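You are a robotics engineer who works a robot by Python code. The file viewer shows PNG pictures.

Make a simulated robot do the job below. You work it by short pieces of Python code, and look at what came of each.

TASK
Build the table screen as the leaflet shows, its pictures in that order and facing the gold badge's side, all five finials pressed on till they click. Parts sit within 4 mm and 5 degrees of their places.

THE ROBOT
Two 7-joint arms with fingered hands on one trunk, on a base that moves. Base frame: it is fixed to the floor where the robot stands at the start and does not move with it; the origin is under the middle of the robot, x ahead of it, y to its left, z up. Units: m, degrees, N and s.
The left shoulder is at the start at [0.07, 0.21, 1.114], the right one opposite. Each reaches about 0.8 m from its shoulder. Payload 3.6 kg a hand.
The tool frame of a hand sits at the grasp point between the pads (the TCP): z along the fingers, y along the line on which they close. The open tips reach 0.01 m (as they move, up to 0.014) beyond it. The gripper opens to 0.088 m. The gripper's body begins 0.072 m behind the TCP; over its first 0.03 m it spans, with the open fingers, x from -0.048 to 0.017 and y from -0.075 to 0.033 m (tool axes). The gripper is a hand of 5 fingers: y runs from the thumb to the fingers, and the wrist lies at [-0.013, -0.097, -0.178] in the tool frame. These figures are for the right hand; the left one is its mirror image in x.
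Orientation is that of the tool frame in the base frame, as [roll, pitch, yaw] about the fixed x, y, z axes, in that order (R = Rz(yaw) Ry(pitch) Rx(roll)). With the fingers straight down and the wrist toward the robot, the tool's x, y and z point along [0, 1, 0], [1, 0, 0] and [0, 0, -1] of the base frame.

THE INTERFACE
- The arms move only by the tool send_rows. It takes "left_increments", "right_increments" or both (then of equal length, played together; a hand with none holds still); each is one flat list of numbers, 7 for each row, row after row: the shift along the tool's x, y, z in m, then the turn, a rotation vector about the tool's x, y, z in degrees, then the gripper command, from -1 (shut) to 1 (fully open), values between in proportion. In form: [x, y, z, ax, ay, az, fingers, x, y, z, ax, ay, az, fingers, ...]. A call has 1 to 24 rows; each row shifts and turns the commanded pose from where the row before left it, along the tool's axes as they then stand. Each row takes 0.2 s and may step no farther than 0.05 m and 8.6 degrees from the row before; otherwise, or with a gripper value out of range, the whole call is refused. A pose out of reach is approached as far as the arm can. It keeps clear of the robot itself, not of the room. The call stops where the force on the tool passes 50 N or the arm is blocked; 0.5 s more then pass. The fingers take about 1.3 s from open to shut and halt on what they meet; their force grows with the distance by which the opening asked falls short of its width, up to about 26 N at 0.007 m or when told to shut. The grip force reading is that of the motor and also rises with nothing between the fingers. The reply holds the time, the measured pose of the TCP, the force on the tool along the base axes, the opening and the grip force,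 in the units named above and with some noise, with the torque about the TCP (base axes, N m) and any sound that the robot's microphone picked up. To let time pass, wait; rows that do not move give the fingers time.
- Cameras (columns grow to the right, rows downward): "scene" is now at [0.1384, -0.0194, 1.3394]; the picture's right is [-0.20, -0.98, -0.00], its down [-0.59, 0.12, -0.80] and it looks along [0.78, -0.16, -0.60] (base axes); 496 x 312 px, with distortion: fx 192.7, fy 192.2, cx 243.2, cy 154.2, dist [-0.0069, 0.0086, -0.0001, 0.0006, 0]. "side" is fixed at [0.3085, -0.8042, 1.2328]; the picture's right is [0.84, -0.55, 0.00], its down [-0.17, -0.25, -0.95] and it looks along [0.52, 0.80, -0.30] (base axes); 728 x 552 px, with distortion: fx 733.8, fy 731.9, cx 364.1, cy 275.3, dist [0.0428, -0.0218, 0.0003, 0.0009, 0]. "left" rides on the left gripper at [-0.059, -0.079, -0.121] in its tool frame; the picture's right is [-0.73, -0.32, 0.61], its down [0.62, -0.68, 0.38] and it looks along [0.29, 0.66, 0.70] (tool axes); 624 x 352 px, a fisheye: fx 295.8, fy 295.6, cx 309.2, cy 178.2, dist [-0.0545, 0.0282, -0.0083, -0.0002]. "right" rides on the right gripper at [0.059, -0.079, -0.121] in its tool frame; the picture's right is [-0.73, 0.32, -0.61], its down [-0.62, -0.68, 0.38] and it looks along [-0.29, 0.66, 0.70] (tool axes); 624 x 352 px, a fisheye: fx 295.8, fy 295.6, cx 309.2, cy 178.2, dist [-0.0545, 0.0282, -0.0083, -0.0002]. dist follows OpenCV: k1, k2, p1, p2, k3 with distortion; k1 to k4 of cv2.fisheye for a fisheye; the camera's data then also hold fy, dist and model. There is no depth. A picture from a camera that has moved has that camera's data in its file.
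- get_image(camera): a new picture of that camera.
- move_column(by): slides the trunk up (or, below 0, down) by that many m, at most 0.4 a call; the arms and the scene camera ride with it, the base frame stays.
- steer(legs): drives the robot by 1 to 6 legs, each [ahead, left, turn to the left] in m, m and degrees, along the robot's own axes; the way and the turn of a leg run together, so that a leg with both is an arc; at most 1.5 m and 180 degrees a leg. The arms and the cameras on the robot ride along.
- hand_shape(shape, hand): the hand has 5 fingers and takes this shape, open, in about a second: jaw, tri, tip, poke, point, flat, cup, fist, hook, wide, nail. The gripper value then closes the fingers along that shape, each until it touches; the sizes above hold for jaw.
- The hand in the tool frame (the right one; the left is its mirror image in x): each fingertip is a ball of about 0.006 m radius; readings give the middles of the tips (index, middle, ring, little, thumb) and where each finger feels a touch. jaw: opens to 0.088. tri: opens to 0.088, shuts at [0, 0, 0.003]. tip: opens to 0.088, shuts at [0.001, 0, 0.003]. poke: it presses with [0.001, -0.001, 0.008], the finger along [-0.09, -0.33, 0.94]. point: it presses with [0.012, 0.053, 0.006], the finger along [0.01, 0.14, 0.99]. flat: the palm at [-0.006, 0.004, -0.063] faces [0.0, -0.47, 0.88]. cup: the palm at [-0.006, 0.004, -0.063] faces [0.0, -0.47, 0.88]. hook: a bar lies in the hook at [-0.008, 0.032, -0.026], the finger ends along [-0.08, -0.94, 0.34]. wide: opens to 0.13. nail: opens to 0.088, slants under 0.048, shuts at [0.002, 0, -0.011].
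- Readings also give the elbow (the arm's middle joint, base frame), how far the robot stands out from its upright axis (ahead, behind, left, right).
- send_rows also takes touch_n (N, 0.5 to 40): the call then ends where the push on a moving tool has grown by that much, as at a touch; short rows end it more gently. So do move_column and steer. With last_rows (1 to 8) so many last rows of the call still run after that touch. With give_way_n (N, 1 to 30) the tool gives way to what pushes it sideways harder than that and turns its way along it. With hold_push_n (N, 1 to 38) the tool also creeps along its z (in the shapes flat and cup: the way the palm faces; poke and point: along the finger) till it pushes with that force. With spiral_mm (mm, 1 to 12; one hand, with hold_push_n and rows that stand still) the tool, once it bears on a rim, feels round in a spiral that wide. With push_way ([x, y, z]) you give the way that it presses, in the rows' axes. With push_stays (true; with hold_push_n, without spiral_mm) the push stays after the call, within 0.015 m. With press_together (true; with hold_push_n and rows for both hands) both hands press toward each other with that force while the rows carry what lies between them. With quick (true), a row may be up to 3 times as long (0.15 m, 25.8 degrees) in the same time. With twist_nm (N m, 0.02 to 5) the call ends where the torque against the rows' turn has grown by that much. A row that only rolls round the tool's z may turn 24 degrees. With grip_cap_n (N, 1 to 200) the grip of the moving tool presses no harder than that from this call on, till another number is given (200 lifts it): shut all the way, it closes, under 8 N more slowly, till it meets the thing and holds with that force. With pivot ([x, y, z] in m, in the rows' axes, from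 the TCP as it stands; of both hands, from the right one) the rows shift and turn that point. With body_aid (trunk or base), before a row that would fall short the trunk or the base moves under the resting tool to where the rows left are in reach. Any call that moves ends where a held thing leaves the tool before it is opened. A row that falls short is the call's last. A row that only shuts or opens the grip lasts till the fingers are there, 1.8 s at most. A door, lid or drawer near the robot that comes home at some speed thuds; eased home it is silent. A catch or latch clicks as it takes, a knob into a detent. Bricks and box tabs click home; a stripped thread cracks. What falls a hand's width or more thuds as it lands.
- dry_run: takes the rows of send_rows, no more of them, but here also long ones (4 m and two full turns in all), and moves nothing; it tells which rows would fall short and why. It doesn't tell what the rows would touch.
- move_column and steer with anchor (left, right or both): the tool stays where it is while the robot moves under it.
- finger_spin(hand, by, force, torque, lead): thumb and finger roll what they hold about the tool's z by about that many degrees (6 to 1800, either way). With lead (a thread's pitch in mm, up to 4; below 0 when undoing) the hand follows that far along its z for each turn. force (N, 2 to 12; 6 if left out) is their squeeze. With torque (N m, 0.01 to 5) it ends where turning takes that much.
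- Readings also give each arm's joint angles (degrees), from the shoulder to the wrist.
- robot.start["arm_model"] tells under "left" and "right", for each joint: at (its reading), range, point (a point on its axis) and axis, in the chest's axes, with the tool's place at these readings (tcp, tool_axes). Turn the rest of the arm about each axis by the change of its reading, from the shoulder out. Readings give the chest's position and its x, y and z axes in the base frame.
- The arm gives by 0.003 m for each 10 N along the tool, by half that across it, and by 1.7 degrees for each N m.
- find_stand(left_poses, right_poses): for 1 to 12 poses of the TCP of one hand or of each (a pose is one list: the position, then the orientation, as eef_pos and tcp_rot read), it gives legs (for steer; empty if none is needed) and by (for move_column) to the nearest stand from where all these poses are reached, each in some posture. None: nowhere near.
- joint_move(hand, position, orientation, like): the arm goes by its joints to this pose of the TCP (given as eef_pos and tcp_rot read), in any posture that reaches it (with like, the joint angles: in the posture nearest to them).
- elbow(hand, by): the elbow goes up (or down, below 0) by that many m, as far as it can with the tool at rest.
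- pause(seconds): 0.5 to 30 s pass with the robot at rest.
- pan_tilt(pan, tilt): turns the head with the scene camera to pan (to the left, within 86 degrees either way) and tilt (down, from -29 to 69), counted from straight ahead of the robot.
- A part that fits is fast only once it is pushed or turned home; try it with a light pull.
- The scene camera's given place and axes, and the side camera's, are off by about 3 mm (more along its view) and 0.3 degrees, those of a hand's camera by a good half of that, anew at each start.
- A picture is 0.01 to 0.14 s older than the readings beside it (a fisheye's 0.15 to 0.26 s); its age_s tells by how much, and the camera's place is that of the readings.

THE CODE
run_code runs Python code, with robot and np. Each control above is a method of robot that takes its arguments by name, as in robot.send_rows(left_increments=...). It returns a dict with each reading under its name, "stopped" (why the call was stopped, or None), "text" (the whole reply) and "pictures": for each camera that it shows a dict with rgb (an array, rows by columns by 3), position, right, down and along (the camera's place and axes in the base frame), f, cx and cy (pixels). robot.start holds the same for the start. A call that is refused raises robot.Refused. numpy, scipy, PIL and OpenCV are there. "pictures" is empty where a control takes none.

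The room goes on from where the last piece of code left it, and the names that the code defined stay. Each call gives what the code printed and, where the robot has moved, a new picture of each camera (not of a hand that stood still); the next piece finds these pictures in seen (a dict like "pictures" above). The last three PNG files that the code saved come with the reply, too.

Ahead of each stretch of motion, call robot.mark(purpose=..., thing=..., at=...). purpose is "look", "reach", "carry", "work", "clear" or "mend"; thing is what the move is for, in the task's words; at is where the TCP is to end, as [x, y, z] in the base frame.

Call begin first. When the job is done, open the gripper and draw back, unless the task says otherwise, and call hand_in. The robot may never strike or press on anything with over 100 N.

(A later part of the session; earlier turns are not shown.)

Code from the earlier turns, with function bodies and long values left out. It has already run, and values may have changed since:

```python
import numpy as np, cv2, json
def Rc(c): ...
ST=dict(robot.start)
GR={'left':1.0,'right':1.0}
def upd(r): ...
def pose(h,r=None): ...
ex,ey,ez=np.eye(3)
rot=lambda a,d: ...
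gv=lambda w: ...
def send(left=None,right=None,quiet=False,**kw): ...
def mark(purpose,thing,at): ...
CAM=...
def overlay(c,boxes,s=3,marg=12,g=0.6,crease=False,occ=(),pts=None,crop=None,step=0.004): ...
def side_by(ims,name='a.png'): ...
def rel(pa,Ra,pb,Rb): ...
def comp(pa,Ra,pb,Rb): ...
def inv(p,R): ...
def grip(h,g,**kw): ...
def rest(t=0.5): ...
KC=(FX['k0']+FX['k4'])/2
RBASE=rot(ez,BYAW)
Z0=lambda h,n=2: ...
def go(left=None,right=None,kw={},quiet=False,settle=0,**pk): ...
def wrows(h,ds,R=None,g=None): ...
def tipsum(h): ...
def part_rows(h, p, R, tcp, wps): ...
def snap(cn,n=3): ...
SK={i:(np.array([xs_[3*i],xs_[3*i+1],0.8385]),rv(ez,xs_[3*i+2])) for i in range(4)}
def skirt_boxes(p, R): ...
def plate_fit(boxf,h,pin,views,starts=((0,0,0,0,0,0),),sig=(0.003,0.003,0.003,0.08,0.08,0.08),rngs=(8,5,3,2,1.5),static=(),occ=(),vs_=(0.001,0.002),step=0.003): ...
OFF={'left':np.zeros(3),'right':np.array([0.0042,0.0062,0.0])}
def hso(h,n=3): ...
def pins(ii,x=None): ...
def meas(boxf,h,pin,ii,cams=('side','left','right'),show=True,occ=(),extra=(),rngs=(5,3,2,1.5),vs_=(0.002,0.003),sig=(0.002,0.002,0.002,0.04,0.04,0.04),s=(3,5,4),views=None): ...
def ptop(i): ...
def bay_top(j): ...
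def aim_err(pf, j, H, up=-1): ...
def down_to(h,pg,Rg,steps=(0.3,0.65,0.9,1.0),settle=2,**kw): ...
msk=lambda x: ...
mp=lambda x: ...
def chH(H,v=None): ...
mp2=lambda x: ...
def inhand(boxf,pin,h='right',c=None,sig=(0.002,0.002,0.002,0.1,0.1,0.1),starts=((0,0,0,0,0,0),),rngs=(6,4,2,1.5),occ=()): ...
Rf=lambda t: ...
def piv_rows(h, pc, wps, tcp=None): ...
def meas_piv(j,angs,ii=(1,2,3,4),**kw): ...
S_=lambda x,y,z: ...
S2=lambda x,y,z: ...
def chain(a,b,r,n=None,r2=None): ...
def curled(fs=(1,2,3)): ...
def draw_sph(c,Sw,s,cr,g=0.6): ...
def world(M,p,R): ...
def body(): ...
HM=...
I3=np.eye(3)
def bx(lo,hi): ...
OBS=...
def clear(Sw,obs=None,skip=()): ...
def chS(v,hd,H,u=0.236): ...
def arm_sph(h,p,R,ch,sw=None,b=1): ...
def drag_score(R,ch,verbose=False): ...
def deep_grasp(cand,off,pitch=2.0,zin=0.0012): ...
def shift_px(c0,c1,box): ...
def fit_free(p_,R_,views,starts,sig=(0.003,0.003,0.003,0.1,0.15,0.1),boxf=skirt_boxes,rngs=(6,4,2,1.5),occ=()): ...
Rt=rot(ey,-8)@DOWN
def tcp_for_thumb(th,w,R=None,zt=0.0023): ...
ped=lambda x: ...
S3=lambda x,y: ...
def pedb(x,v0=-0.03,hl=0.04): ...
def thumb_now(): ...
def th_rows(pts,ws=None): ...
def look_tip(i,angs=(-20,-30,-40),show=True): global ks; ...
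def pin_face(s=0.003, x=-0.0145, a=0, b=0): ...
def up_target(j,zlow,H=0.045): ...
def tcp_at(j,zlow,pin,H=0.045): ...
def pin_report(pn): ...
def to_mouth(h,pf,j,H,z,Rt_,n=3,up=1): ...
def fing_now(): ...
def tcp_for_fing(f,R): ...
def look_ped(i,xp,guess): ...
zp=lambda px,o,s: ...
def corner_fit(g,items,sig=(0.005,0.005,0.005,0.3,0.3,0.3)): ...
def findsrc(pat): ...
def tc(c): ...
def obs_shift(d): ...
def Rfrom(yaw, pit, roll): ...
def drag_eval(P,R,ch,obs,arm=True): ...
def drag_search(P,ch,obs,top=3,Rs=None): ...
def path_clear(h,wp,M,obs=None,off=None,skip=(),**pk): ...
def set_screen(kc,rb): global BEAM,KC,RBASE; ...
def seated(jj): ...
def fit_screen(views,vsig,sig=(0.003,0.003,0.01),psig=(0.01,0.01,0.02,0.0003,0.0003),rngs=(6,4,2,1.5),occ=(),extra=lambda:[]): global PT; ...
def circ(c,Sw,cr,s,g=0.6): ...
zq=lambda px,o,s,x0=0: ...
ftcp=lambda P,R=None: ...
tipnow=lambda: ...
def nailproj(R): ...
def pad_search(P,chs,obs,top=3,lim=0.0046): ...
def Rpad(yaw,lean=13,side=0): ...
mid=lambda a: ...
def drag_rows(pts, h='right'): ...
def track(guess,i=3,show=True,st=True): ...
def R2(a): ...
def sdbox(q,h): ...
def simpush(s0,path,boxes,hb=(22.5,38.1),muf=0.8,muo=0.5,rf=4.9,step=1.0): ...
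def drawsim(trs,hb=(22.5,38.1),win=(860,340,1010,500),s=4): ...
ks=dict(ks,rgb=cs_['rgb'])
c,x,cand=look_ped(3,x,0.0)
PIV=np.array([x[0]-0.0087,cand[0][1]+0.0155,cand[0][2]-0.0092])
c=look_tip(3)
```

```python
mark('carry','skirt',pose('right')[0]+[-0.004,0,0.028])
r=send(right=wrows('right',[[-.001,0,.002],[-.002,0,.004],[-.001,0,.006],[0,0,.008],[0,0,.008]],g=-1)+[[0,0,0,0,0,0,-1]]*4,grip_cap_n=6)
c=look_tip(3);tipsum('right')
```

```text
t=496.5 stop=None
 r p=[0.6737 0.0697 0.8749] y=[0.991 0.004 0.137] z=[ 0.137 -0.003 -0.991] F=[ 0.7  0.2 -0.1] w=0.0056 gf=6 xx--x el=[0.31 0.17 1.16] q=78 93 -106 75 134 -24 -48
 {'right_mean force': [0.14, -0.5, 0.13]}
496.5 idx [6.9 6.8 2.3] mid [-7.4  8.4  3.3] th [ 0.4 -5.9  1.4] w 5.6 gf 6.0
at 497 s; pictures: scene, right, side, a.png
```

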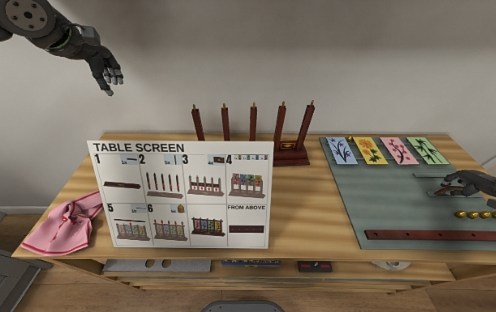

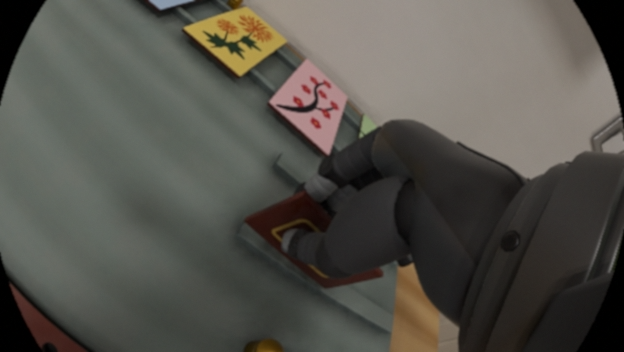

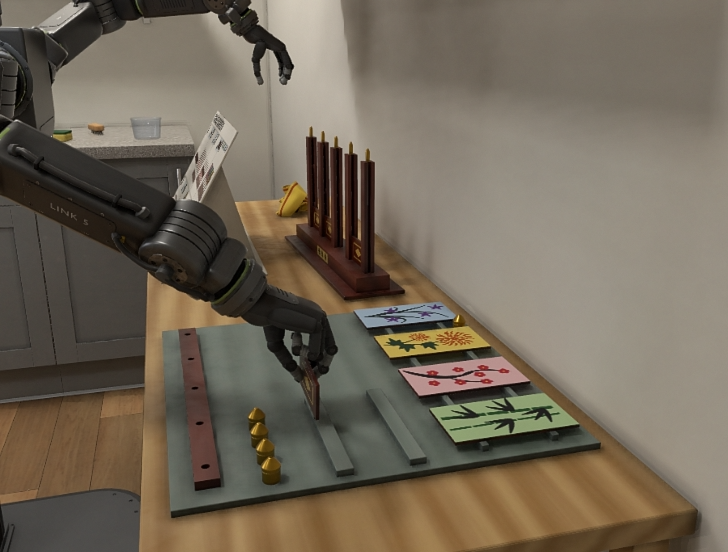

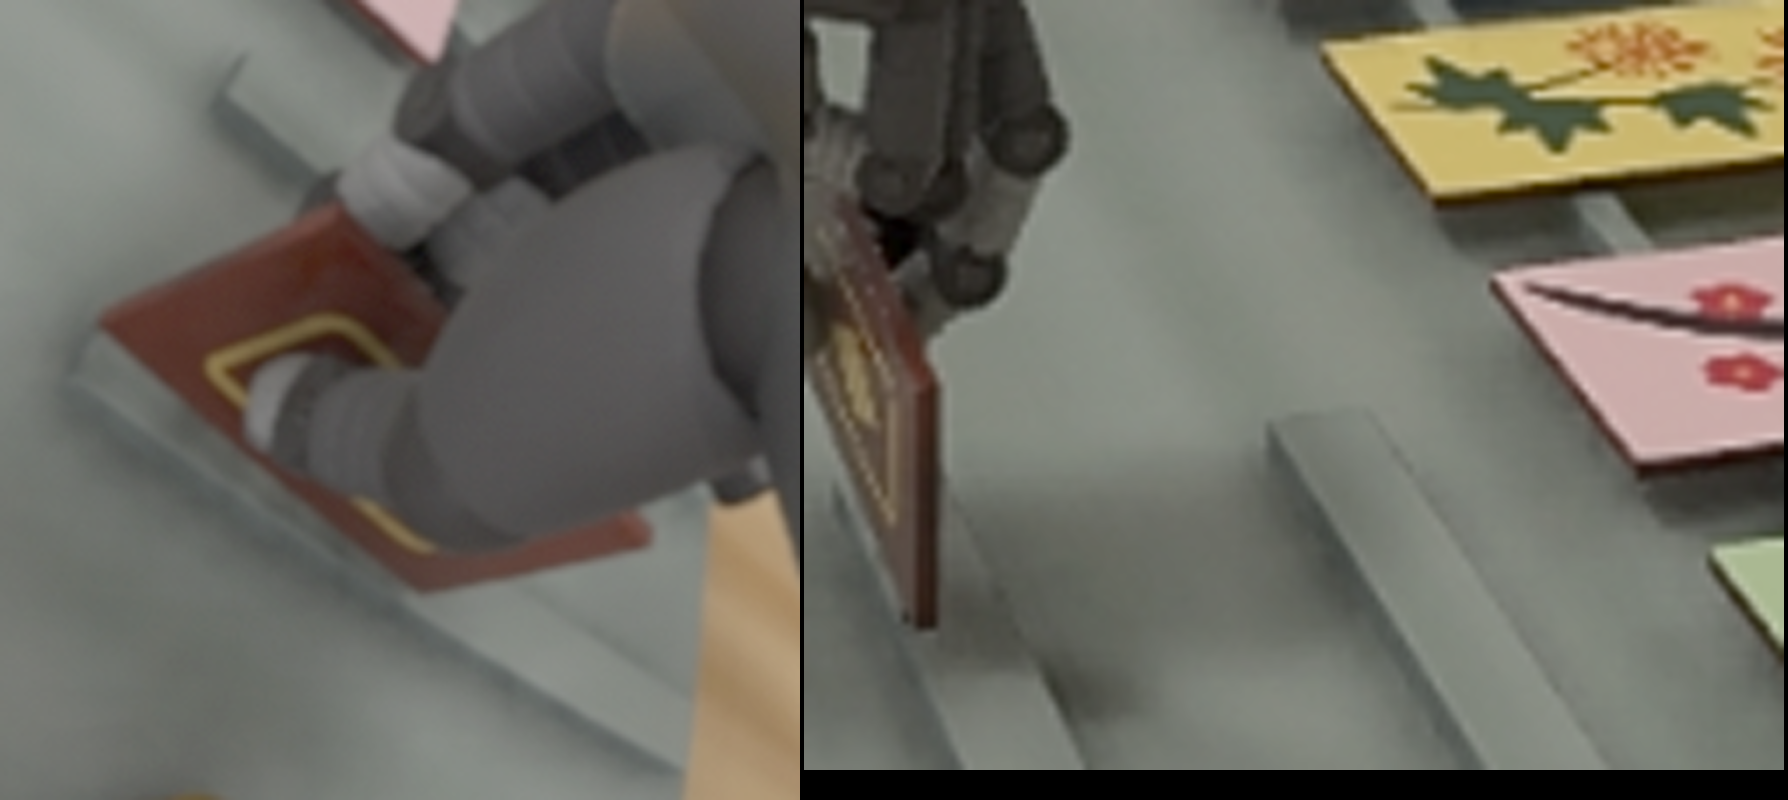

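```python
it=[(c,(0.0225,0.038,0),zp((340,205),(220,140),4)),(c,(-0.0225,0.038,0.0015),zp((101,323),(220,140),4)),(c,(-0.0225,-0.038,0.0015),zp((420,592),(220,140),4)),(c,(0.0225,-0.038,0),zp((652,538),(220,140),4))]
tcp_=comp(c['position'],Rc(c),*inv(*CAM['right']));g0=pin_face(0.0,-0.015,4,0);g0=(g0[0]+[0,0.0008,0],g0[1])
g=corner_fit(comp(*tcp_,*g0),it,(0.005,0.005,0.001,0.3,0.3,0.3));g2=rel(*tcp_,*g);pin_report(g2)
pf,pin_s=plate_fit(skirt_boxes,'right',g2,[c,ks],rngs=(3,2,1.5),vs_=(0.002,0.002));pin_report(pin_s)
p0,R0=pose('right');pr,Rr=tcp_at(2,0.19+0.040,pin_s);mark('carry','skirt',pr)
OFF['right']=np.array([0.001,0.003,0.0])
wp=[(p0+[0,0.003,0.035],R0,None,0.7),(np.array([0.74,0.22,1.03]),Rr),(np.array([0.785,0.48,1.125]),Rr),(pr+[-0.015,-0.05,0.018],Rr),(pr-OFF['right'],Rr,None,0.5)]
path_clear('right',wp,HM['tri'])
r=go(right=wp,settle=2);tipsum('right')
pf,pin_s=meas(skirt_boxes,'right',pin_s,[0,1,2,3,4],rngs=(9,6,3,2,1.5),vs_=(0.004,0.004),sig=(0.002,0.002,0.003,0.08,0.1,0.06));pin_report(pin_s);pb,Rt_=aim_err(pf,2,0.045,1)
```

```text
res [ 0.1  0.5 -0.5 -0.5 -0.   0.5  0.4 -0.2]
   in hand [-14.9   2.7   5. ] [ 7.2  9.3 -0.1]
score 96 [(32, 0.08), (100, 0.22)] in hand moved [ 0.8 -0.6 -1. ] [ 1.3  1.2 -1.6] sd [1.  1.4 0.3] [0.2 0.3 0.4]
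   in hand [-14.1   2.1   4. ] [ 8.6 10.5 -1.6]
18 rows 50mat/m41 59mat/m38 88mat/m40 116mat/m49 142mat/m47 170mat/m41 198pics/m37 194shelf/m33 177shelf/m29 149post4/m27 117pin4/m26 91pin4/m21 83pin4/m16 81pin4/m19 69pin3/m19 67pin3/m20 66pin3/m21 57pin2/m22 53pin2/m22
t=501.3 stop=None
 r p=[0.8592 0.6268 1.1118] y=[0.988 0.038 0.152] z=[ 0.157 -0.177 -0.972] F=[-0.9  0.3 -0.1] w=0.0042 gf=6 xx--x el=[0.57 0.4  1.3 ] q=118 21 -110 89 69 -70 69
 {'right_mean force': [0.04, 0.32, -0.1]}
501.3 idx [6.9 6.8 2.3] mid [-7.3  7.7  3.4] th [ 0.4 -5.2  1.8] w 4.2 gf 5.7
score 2555 [(1252, 0.2), (1696, 0.18), (687, 0.13)] in hand moved [0.3 1.1 2.6] [ 1.3  2.2 -1.8] sd [0.2 0.2 0.2] [0.3 0.5 0.4]
  off right [2.3 4.  0.2]
  off left [  1.9   2.2 -10.8]
   in hand [-13.8   3.2   6.6] [10.  12.5 -3.4]
lower edge err mm [ 3.4 -0.1 40.5] deg [1.8 1.6 1.7]
at 501 s; pictures: scene, right, side, a.png
```

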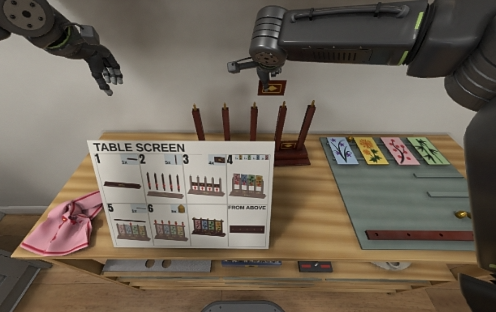

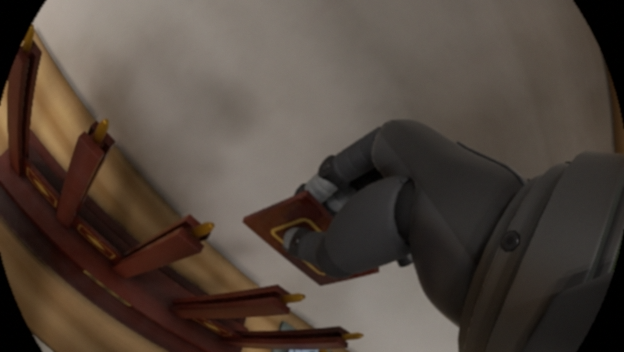

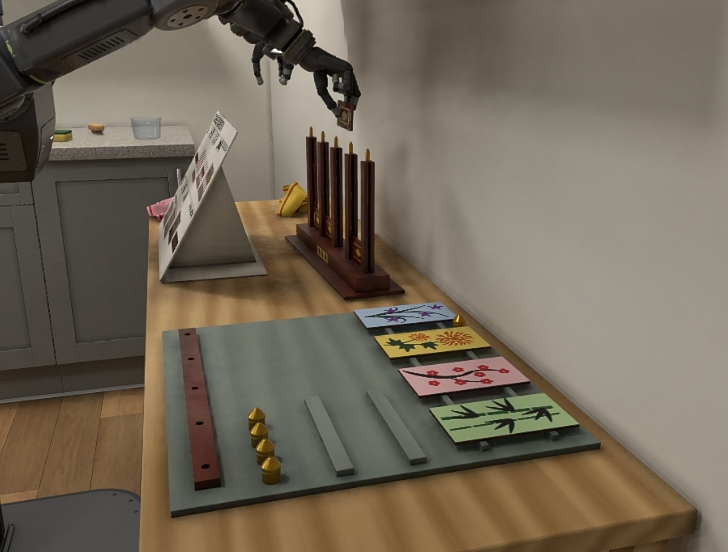

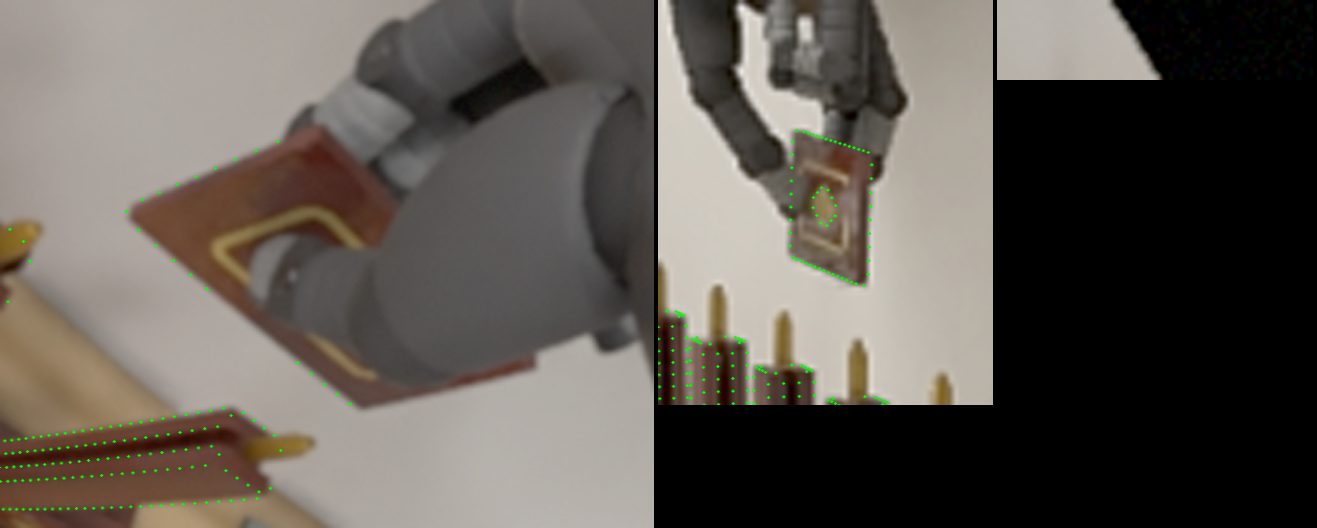

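```python
OFF['left']=np.array([0.001,0.001,-0.002])
Rt2=RBASE@rot(ey,0.8)@rot(ez,0.5)@RBASE.T@Rt_
r=send(right=to_mouth('right',pf,2,0.045,0.004,Rt2)+Z0('right',2),quiet=True)
pf,pin_s=meas(skirt_boxes,'right',pin_s,[0,1,2,3,4],cams=('side','right'),s=(3,7));pin_report(pin_s);pb,Rt_=aim_err(pf,2,0.045,1)
```

```text
score 2034 [(1261, 0.21), (1686, 0.19)] in hand moved [-0.2 -0.7  1.1] [0.8 1.  2.7] sd [0.2 0.2 0.2] [0.3 0.5 0.4]
  off right [1.6 2.4 0.3]
   in hand [-14.    2.5   7.7] [10.5 13.8 -0.7]
lower edge err mm [-0.5 -1.9  4.8] deg [ 1.7  0.8 -2. ]
at 502 s; pictures: scene, right, side, a.png
```

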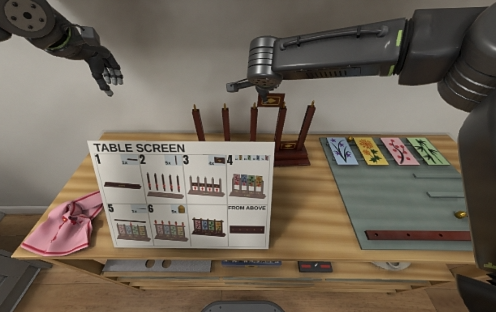

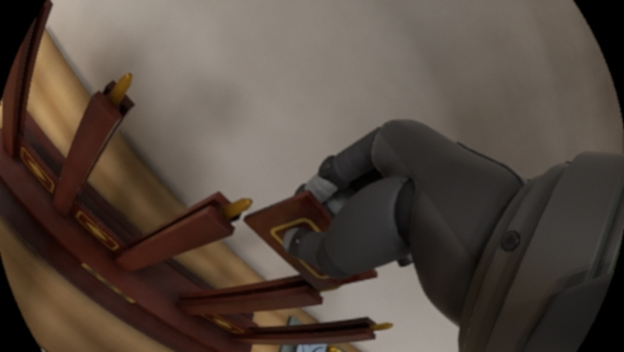

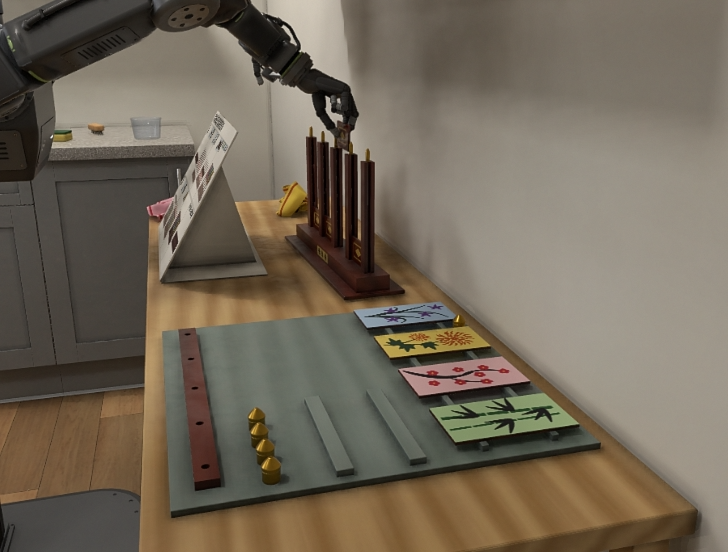

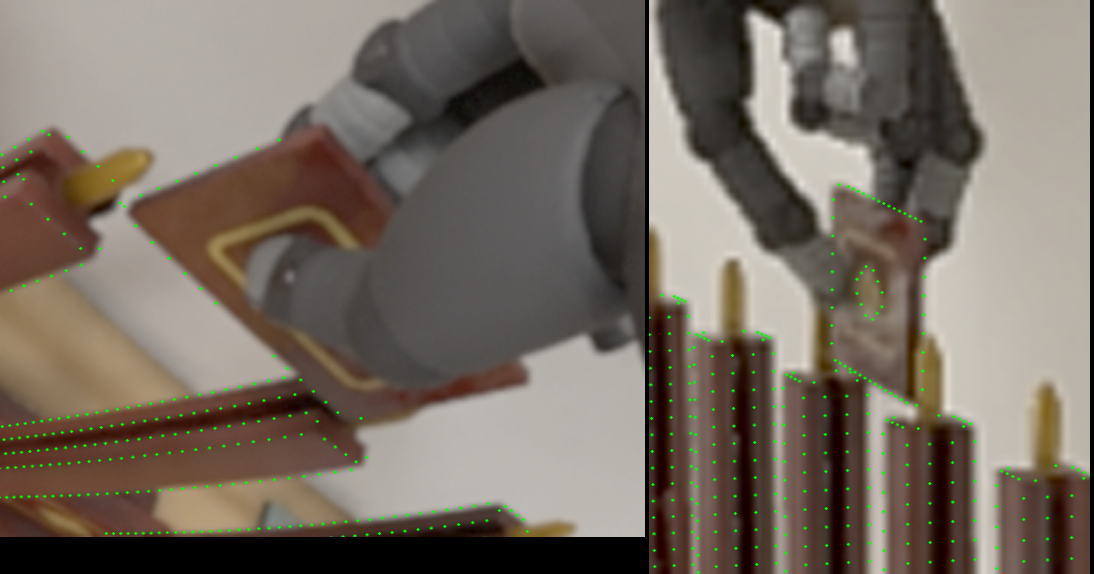

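```python
Rt2=RBASE@rot(ez,-0.3)@rot(ey,0.8)@rot(ex,-0.8)@RBASE.T@Rt_
tg=bay_top(2)
r=send(right=part_rows('right',pb,pf[1],pose('right'),[(tg+[0,0,0.003],Rt2,1),(tg+[0,0,0.002],Rt2,1),(tg+[0,0,-0.016],Rt2,4)])+Z0('right',2),touch_n=2.0);tipsum('right')
pf,pin_s=meas(skirt_boxes,'right',pin_s,[0,1,2,3,4],cams=('side','right'),s=(3,7));pin_report(pin_s);pb,Rt_=aim_err(pf,2,0.045,1)
```

```text
t=504.1 stop=None
 r p=[0.8559 0.631  1.053 ] y=[0.983 0.06  0.173] z=[ 0.183 -0.24  -0.953] F=[ 0.5 -1.4 -0.8] w=0.0040 gf=6 xx--x el=[0.58 0.41 1.3 ] q=116 18 -119 93 63 -67 78
 {'right_mean force': [-0.25, -0.1, 0.09]}
504.1 idx [6.9 6.8 2.3] mid [-8.   8.2  3.8] th [ 0.4 -5.2  1.8] w 4.0 gf 5.5
score 1878 [(1224, 0.27), (1641, 0.19)] in hand moved [ 0.6  0.1 -0.7] [ 0.3  0.7 -0.7] sd [0.2 0.4 0.3] [0.7 0.7 0.7]
  off right [0.9 2.5 0.9]
   in hand [-13.4   2.6   7. ] [10.8 14.4 -1.5]
lower edge err mm [ -1.1   2.2 -17. ] deg [-0.1  0.9  0.5]
at 504 s; pictures: scene, right, side, a.png
```

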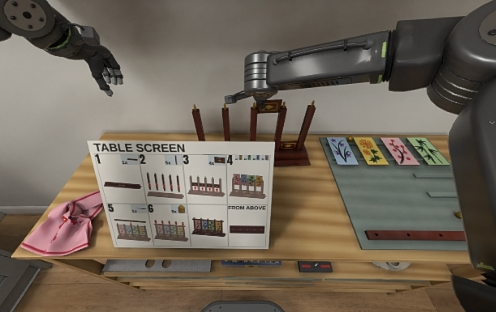

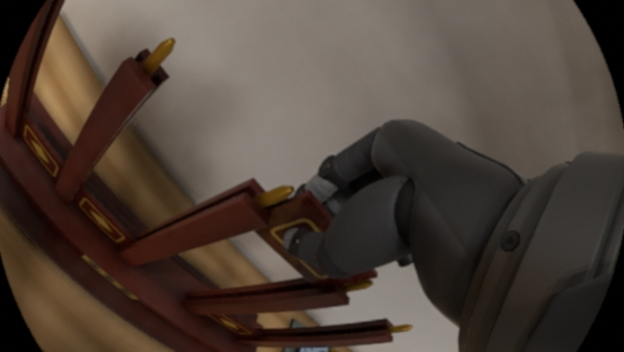

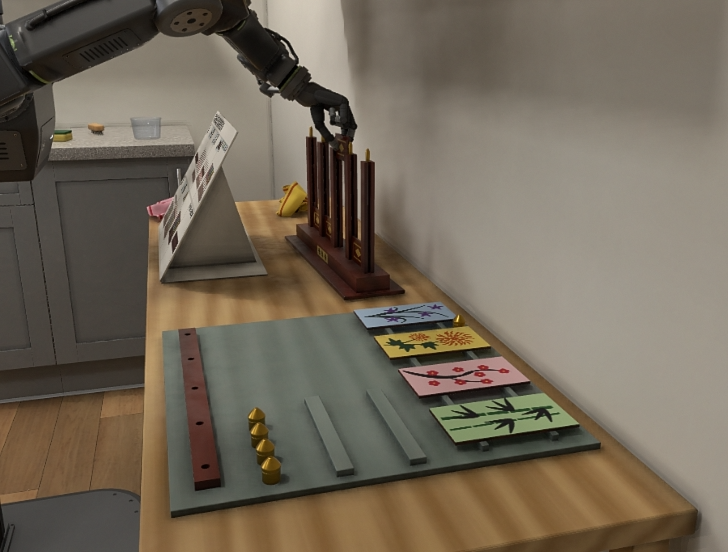

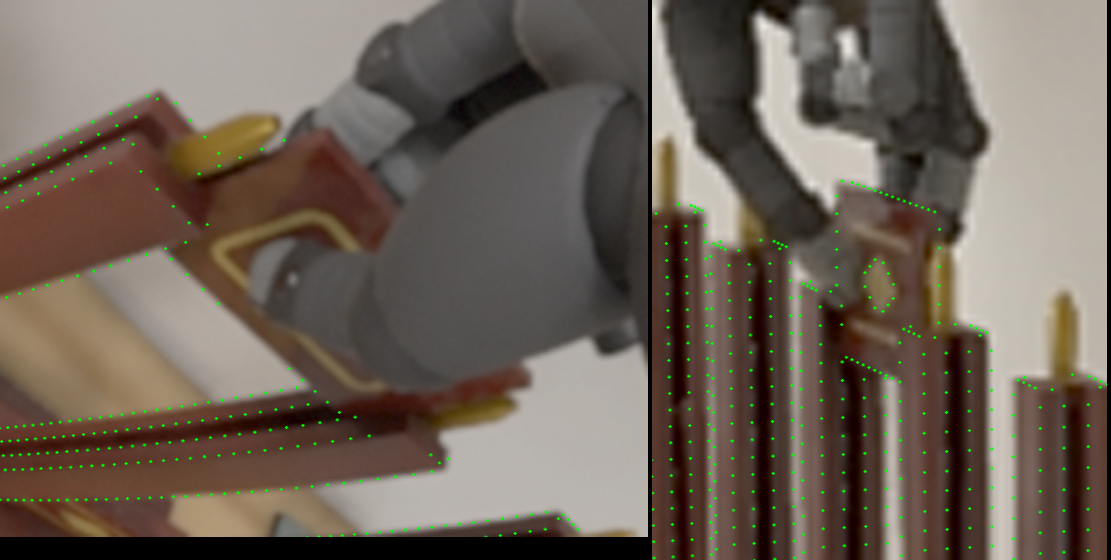

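```python
tg=bay_top(2);fr=-RBASE[:,0]*0.006;mark('mend','skirt',pose('right')[0]+[0,0,0.017])
r=send(right=part_rows('right',pb,pf[1],pose('right'),[(tg+[0,0.001,-0.004],Rt_,1),(tg+[0,0,0.004],Rt_,1),(tg+fr+[0,0,0.004],Rt_,1),(tg+fr+[0,0,0.0015],Rt_,1)])+Z0('right',2),quiet=True)
pf,pin_s=meas(skirt_boxes,'right',pin_s,[0,1,2,3,4],cams=('side','right'),s=(3,7));pin_report(pin_s);pb,Rt_=aim_err(pf,2,0.045,1)
```

```text
score 2042 [(1263, 0.22), (1685, 0.18)] in hand moved [-0.5 -0.3  0. ] [-1.  -1.1  1.4] sd [0.2 0.2 0.2] [0.3 0.5 0.4]
  off right [ 1.4  2.2 -0.4]
   in hand [-13.9   2.3   7. ] [ 9.7 13.4 -0.1]
lower edge err mm [-5.7 -2.5  1. ] deg [-1.2 -0.7 -1.4]
at 505 s; pictures: scene, right, side, a.png
```

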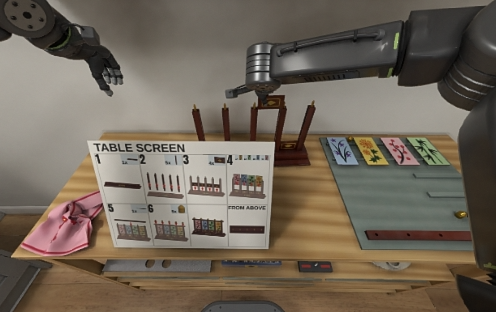

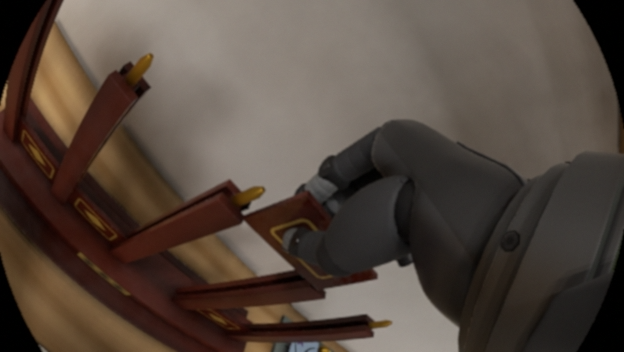

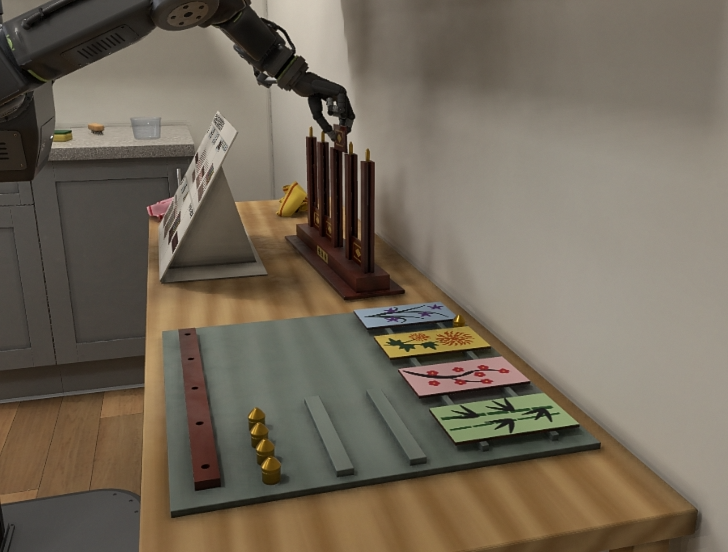

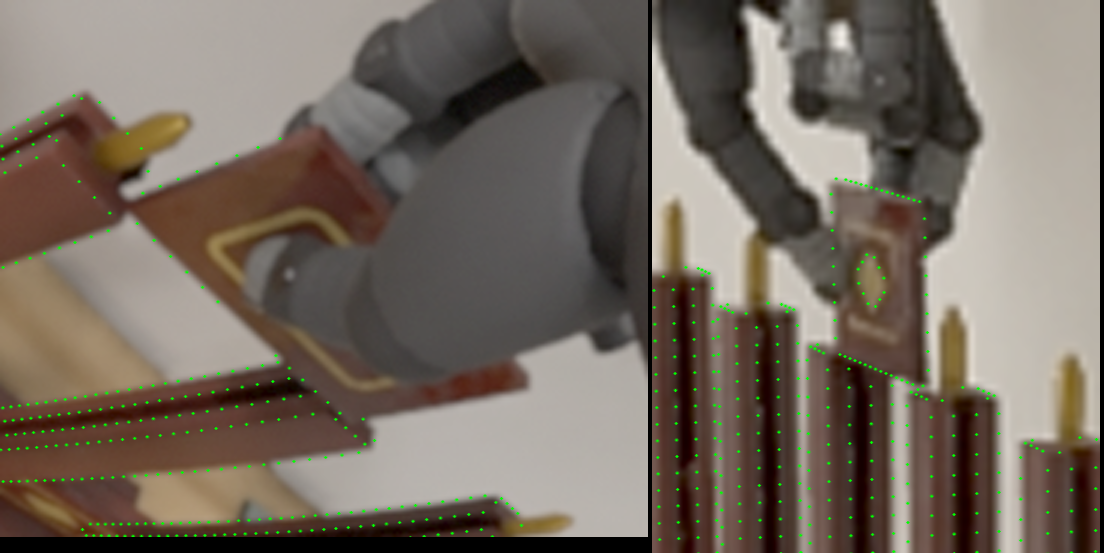

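```python
p0,R0=pose('right');pc=p0+R0@[0,0.001,0.0025];d=RBASE@[0.0003,0.001,-0.0015];Rl=RBASE@rot(ex,15)@RBASE.T
r=send(right=part_rows('right',pc,I3,(p0,R0),[(pc+d,I3,1),(pc+d,Rl,5)])+Z0('right',2),touch_n=4);tipsum('right')
p1,R1=pose('right');g=rel(p1+OFF['right'],R1,pf[0]+d,pf[1])
pf,pin_s=meas(skirt_boxes,'right',g,[0,1,2,3,4],cams=('side','right'),s=(3,7),rngs=(7,5,3,2,1.5),sig=(0.002,0.002,0.002,0.04,0.08,0.04));pin_report(pin_s);pb,Rt_=aim_err(pf,2,0.045,1)
```

```text
t=507.2 stop=None
 r p=[0.8496 0.628  1.0699] y=[0.984 0.003 0.181] z=[ 0.18   0.013 -0.983] F=[0.4 0.2 1.9] w=0.0033 gf=6 xx--x el=[0.57 0.37 1.29] q=116 26 -114 98 63 -60 83
 {'right_mean force': [0.27, 0.25, 0.28]}
507.2 idx [6.9 6.8 2.3] mid [-7.7  7.2  2.9] th [ 0.7 -5.3  1.7] w 3.3 gf 6.1
score 1799 [(1274, 0.34), (1678, 0.22)] in hand moved [ 0.2 -2.7 -0.1] [-1.7  1.1  1.9] sd [0.2 0.2 0.2] [0.3 0.5 0.4]
  off right [3.  1.3 0.5]
   in hand [-14.6   2.    2.4] [ 7.9 -0.5  0.2]
lower edge err mm [-5.7 -1.8  0.2] deg [ 0.1 -2.5 -2.7]
at 507 s; pictures: scene, right, side, a.png
```

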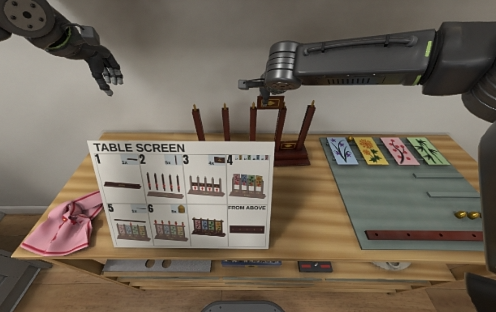

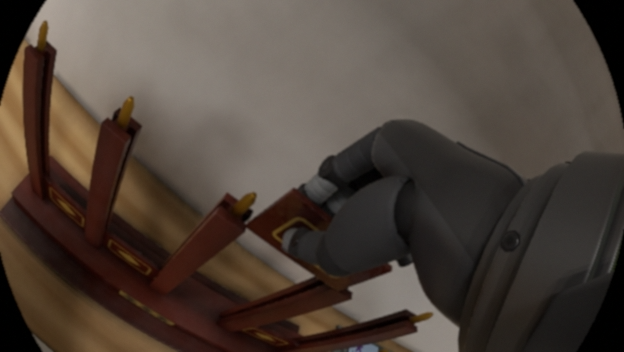

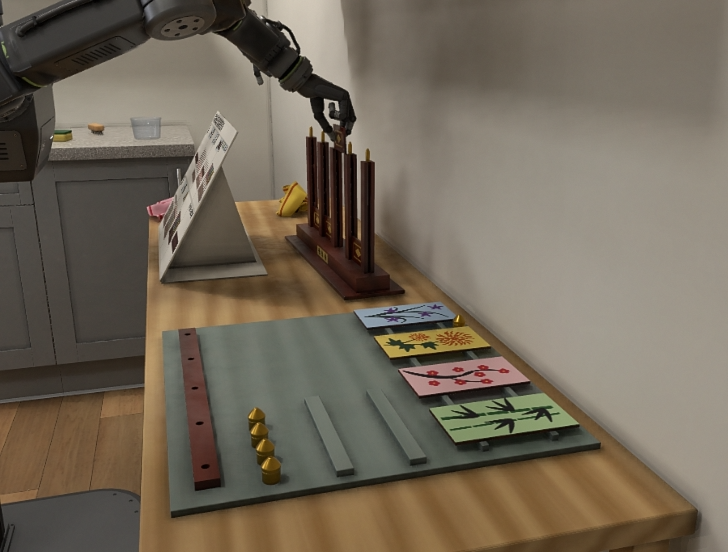

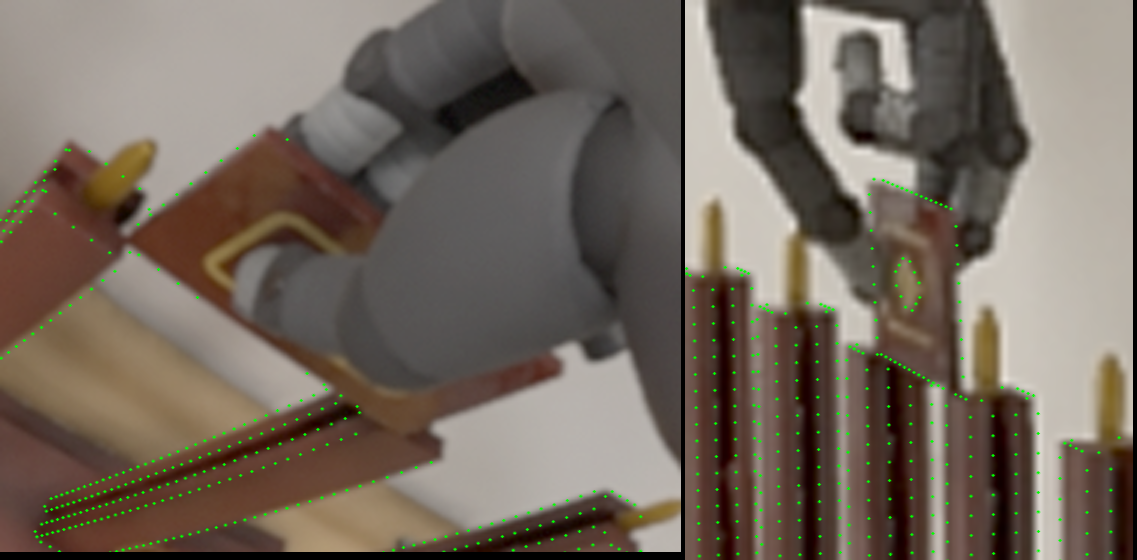

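```python
Rt2=RBASE@rot(ey,0.5)@RBASE.T@Rt_;mark('carry','skirt',pose('right')[0]+[0.006,0,-0.12])
r=send(right=part_rows('right',pb,pf[1],pose('right'),[(pb+[0,0,0.0035],pf[1],1),(tg+[0,0,0.0035],Rt2,2)])+Z0('right',2),quiet=True,grip_cap_n=9)
cr_=hso('right');cs_=snap('side',3);kc_,rb_=KC.copy(),RBASE.copy()
b=fit_screen([cs_,cr_],[(0.00005,0.00003),(0.003,0.003)],sig=(0.0003,0.0003,0.001),rngs=(4,3,2,1.5),occ=pins(range(5)))
pf,pin_s=meas(skirt_boxes,'right',pin_s,[0,1,2,3,4],cams=('side','right'),s=(3,7),views=[cr_,cs_]);pin_report(pin_s);pb,Rt_=aim_err(pf,2,0.045,1);tipsum('right')
```

```text
[(1473, 0.17), (1211, 0.2)] KC [0.8592 0.6609 0.8556] yaw 3.21 sd [0.0001 0.0003 0.0006] views [[0.0, 0.0, 0.0], [-0.9, 0.7, -3.0]]
tops [[-0.0, 1.3], [0.2, 0.5], [0.3, -0.1], [-0.0, -0.7], [-0.1, -1.5]]
score 2054 [(1305, 0.2), (1679, 0.17)] in hand moved [-0.2  1.5  2. ] [2.6 1.5 0.4] sd [0.2 0.2 0.2] [0.3 0.5 0.4]
  off right [0.6 1.8 1.9]
   in hand [-14.8   3.5   4.4] [10.5  1.   0.4]
lower edge err mm [-0.8  1.8  2.3] deg [ 1.6  2.9 -0.6]
508.3 idx [6.9 6.8 2.3] mid [-7.1  7.4  3.3] th [ 0.8 -4.2  2. ] w 3.3 gf 9.0
at 508 s; pictures: scene, right, side, a.png
```

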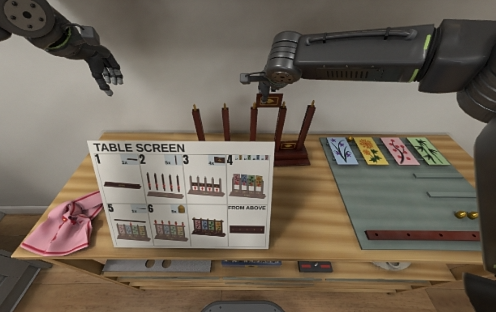

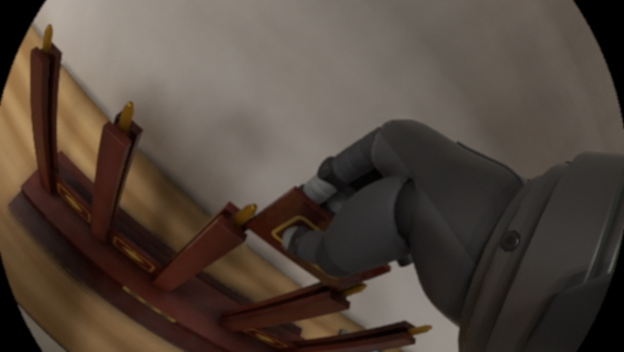

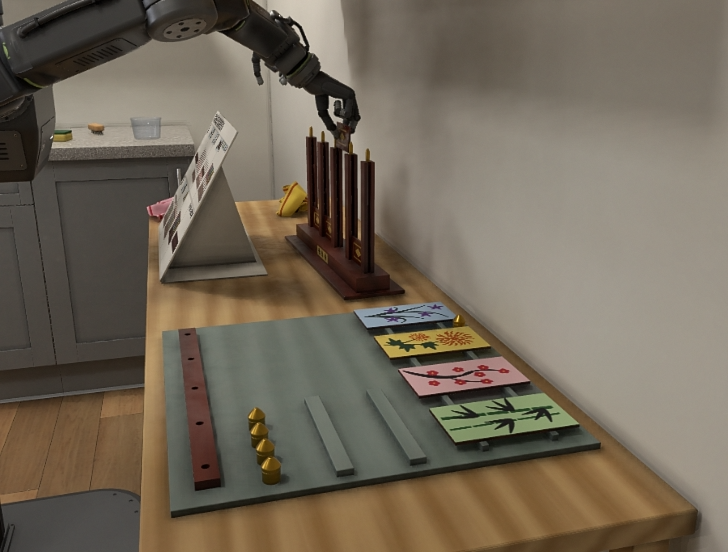

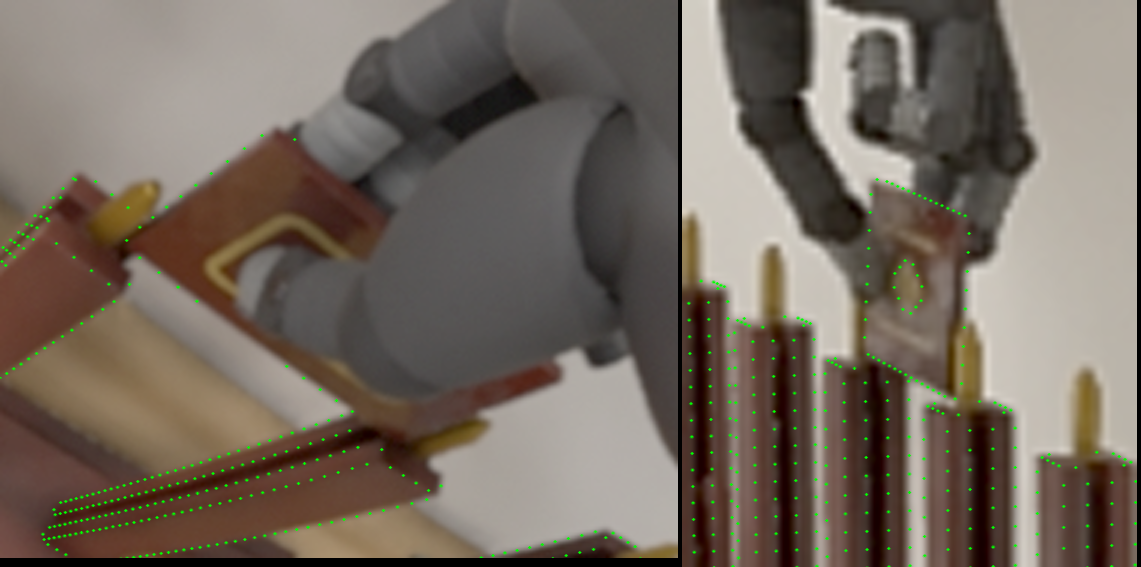

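```python
tg=bay_top(2)+RBASE@[0,0.0003,0]
r=send(right=part_rows('right',pb,pf[1],pose('right'),[(tg+[0,0,0.002],Rt2,1),(tg+[0,0,0.001],Rt2,1),(tg+[0,0,-0.028],Rt2,6)])+Z0('right',2),touch_n=2.0);tipsum('right')
pf,pin_s=meas(skirt_boxes,'right',pin_s,[0,1,2,3,4],cams=('side','right'),s=(3,7));pin_report(pin_s);pb,Rt_=aim_err(pf,2,0.045,1)
p0,R0=pose('right');pc=pf[0]+pf[1][:,1]*0.015
for roll in (0,1.5,3):
  Rl=RBASE@rot(ex,roll)@RBASE.T
  for dz in (0.05,0.08,0.094):
    p_=pc+[0,0.0,-dz]+Rl@(p0+OFF['right']-pc);R_=Rl@R0
    Sw=world(HM['tri'],p_,R_)
    print(roll,dz,p_.round(4),[(k,round(clear(Sw,{k:OBS[k]})[0]*1000)) for k in ('post2','pin2','post3','pin3','pin4','leaflet')])
```

```text
t=510.5 stop=None
 r p=[0.8565 0.6293 1.0432] y=[0.984 0.067 0.167] z=[ 0.168 -0.008 -0.986] F=[-0.5 -0.1 -0.1] w=0.0033 gf=10 xx--x el=[0.58 0.37 1.28] q=113 26 -116 96 61 -57 80
 {'right_mean force': [0.0, 0.09, -0.27]}
510.5 idx [6.9 7.2 4. ] mid [-7.1  7.4  3.3] th [ 0.8 -4.2  2. ] w 3.3 gf 9.6
score 1972 [(1248, 0.21), (1609, 0.17)] in hand moved [ 0.2 -0.6 -0.6] [-0.5  0.1  0.1] sd [0.3 0.3 0.3] [0.7 0.7 0.7]
  off right [1.1 2.6 0.1]
   in hand [-14.6   2.9   3.8] [10.1  1.1  0.5]
lower edge err mm [ -0.    0.9 -27.7] deg [-0.   0.5  0. ]
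0 0.05 [0.8576 0.6319 0.9933] [('post2', 6), ('pin2', 10), ('post3', 6), ('pin3', 11), ('pin4', 99), ('leaflet', 43)]
0 0.08 [0.8576 0.6319 0.9633] [('post2', 3), ('pin2', 12), ('post3', 4), ('pin3', 12), ('pin4', 99), ('leaflet', 21)]
0 0.094 [0.8576 0.6319 0.9493] [('post2', 3), ('pin2', 18), ('post3', 4), ('pin3', 18), ('pin4', 101), ('leaflet', 13)]
1.5 0.05 [0.8576 0.6319 0.9933] [('post2', 7), ('pin2', 12), ('post3', 5), ('pin3', 9), ('pin4', 97), ('leaflet', 43)]
1.5 0.08 [0.8576 0.6319 0.9633] [('post2', 5), ('pin2', 14), ('post3', 2), ('pin3', 10), ('pin4', 97), ('leaflet', 22)]
1.5 0.094 [0.8576 0.6319 0.9493] [('post2', 5), ('pin2', 19), ('post3', 2), ('pin3', 17), ('pin4', 99), ('leaflet', 14)]
3 0.05 [0.8576 0.6318 0.9932] [('post2', 9), ('pin2', 14), ('post3', 4), ('pin3', 7), ('pin4', 95), ('leaflet', 44)]
3 0.08 [0.8576 0.6318 0.9632] [('post2', 7), ('pin2', 16), ('post3', 0), ('pin3', 9), ('pin4', 95), ('leaflet', 23)]
3 0.094 [0.8576 0.6318 0.9492] [('post2', 7), ('pin2', 21), ('post3', 0), ('pin3', 16), ('pin4', 97), ('leaflet', 16)]
at 511 s; pictures: scene, right, side, a.png
```

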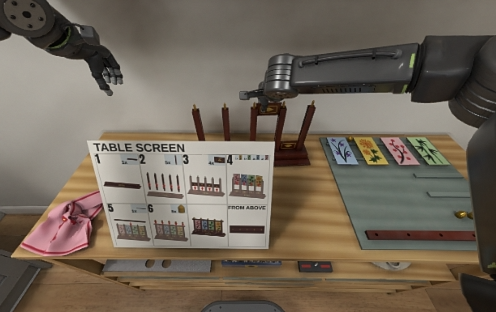

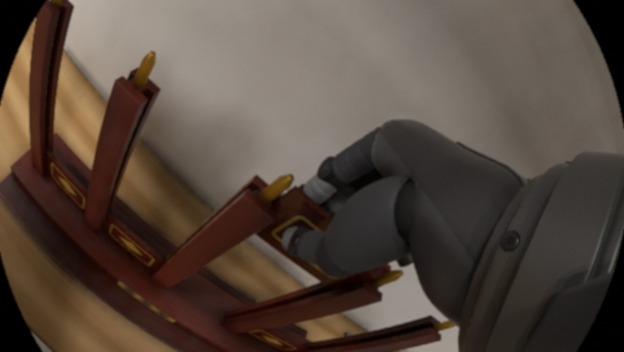

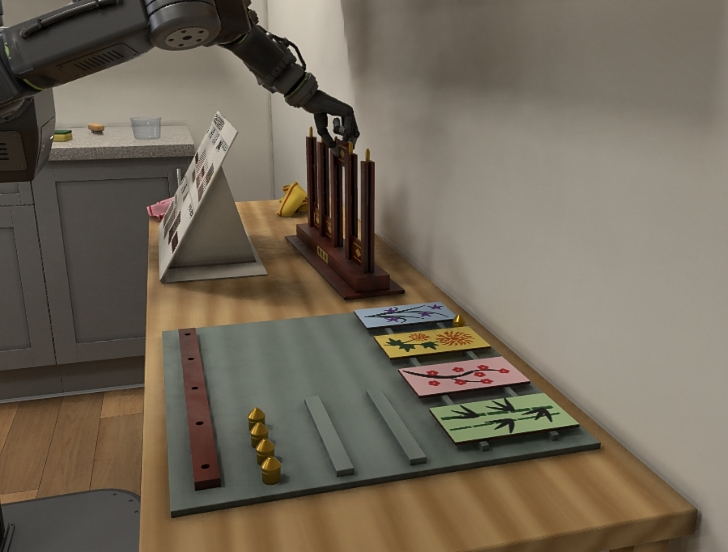

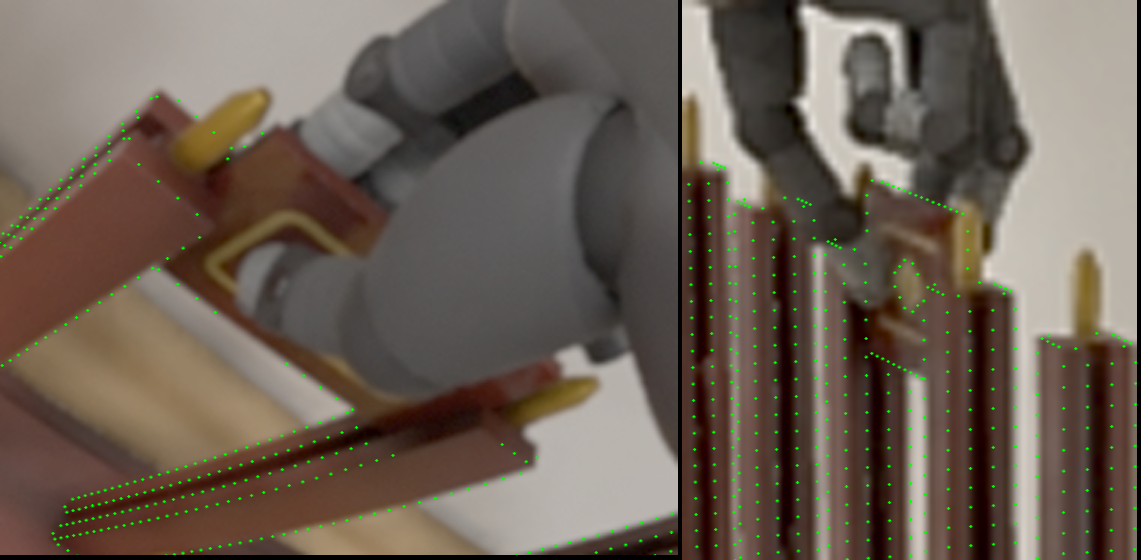

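```python
dl=RBASE@[0,-0.0005,0];Rl=RBASE@rot(ey,2.5)@rot(ex,0.3)@RBASE.T
rows=part_rows('right',pc,I3,(p0,R0),[(pc+dl+[0,0,-0.008],I3,1),(pc+dl+[0,0,-0.032],I3,1),(pc+dl+[0,0,-0.052],Rl,2)])
mark('carry','skirt',p0+[0,0,-0.092])
r=send(right=rows)
if not r['stopped']:
    p1,R1=pose('right');tgt=pc+dl+[0,0,-0.092]+Rl@(p0-pc)
    r=send(right=part_rows('right',p1,R1,(p1,R1),[(tgt,Rl@R0,8)]),touch_n=1.5);tipsum('right')
if not r['stopped']:
    p1,R1=pose('right');mark('clear','skirt',p1+[0,0,0.14])
    r=grip('right',gv(0.014));tipsum('right')
    r=rest(0.5);print(r.get('heard'))
cs_=snap('side',3);cr_=hso('right');pk=up_target(2,0)
side_by([overlay(cs_,skirt_boxes(*pk),s=5,crop=(270,90,430,300))],'a.png')
```

```text
t=511.8 stop=None
 r p=[0.8564 0.6303 0.9902] y=[0.99  0.066 0.125] z=[ 0.126 -0.006 -0.992] F=[0.  0.3 0.9] w=0.0019 gf=9 xx--x el=[0.58 0.38 1.25] q=108 25 -118 94 58 -54 83
t=513.9 stop=None
 r p=[0.8568 0.6291 0.9534] y=[0.99  0.066 0.125] z=[ 0.126 -0.006 -0.992] F=[ 0.3  0.3 -0.1] w=0.0042 gf=10 xx--x el=[0.59 0.38 1.23] q=103 24 -119 93 52 -53 86
513.9 idx [7.4 5.7 2.8] mid [-8.2  6.1  2.7] th [-0.4 -5.   1.1] w 4.2 gf 9.7
t=515.3 stop=None
 r p=[0.8567 0.6292 0.9533] y=[0.99  0.066 0.125] z=[ 0.126 -0.004 -0.992] F=[-0.1  0.5 -0.2] w=0.0133 gf=0  el=[0.59 0.38 1.23] q=103 24 -119 93 52 -53 86
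 {'right_mean force': [0.01, 0.11, -0.06]}
515.3 idx [ 6.8 12.5  3.1] mid [-7.  12.   3.5] th [ -0.1 -12.5   2.1] w 13.3 gf 0.0
None
at 516 s; pictures: scene, right, side, a.png
```

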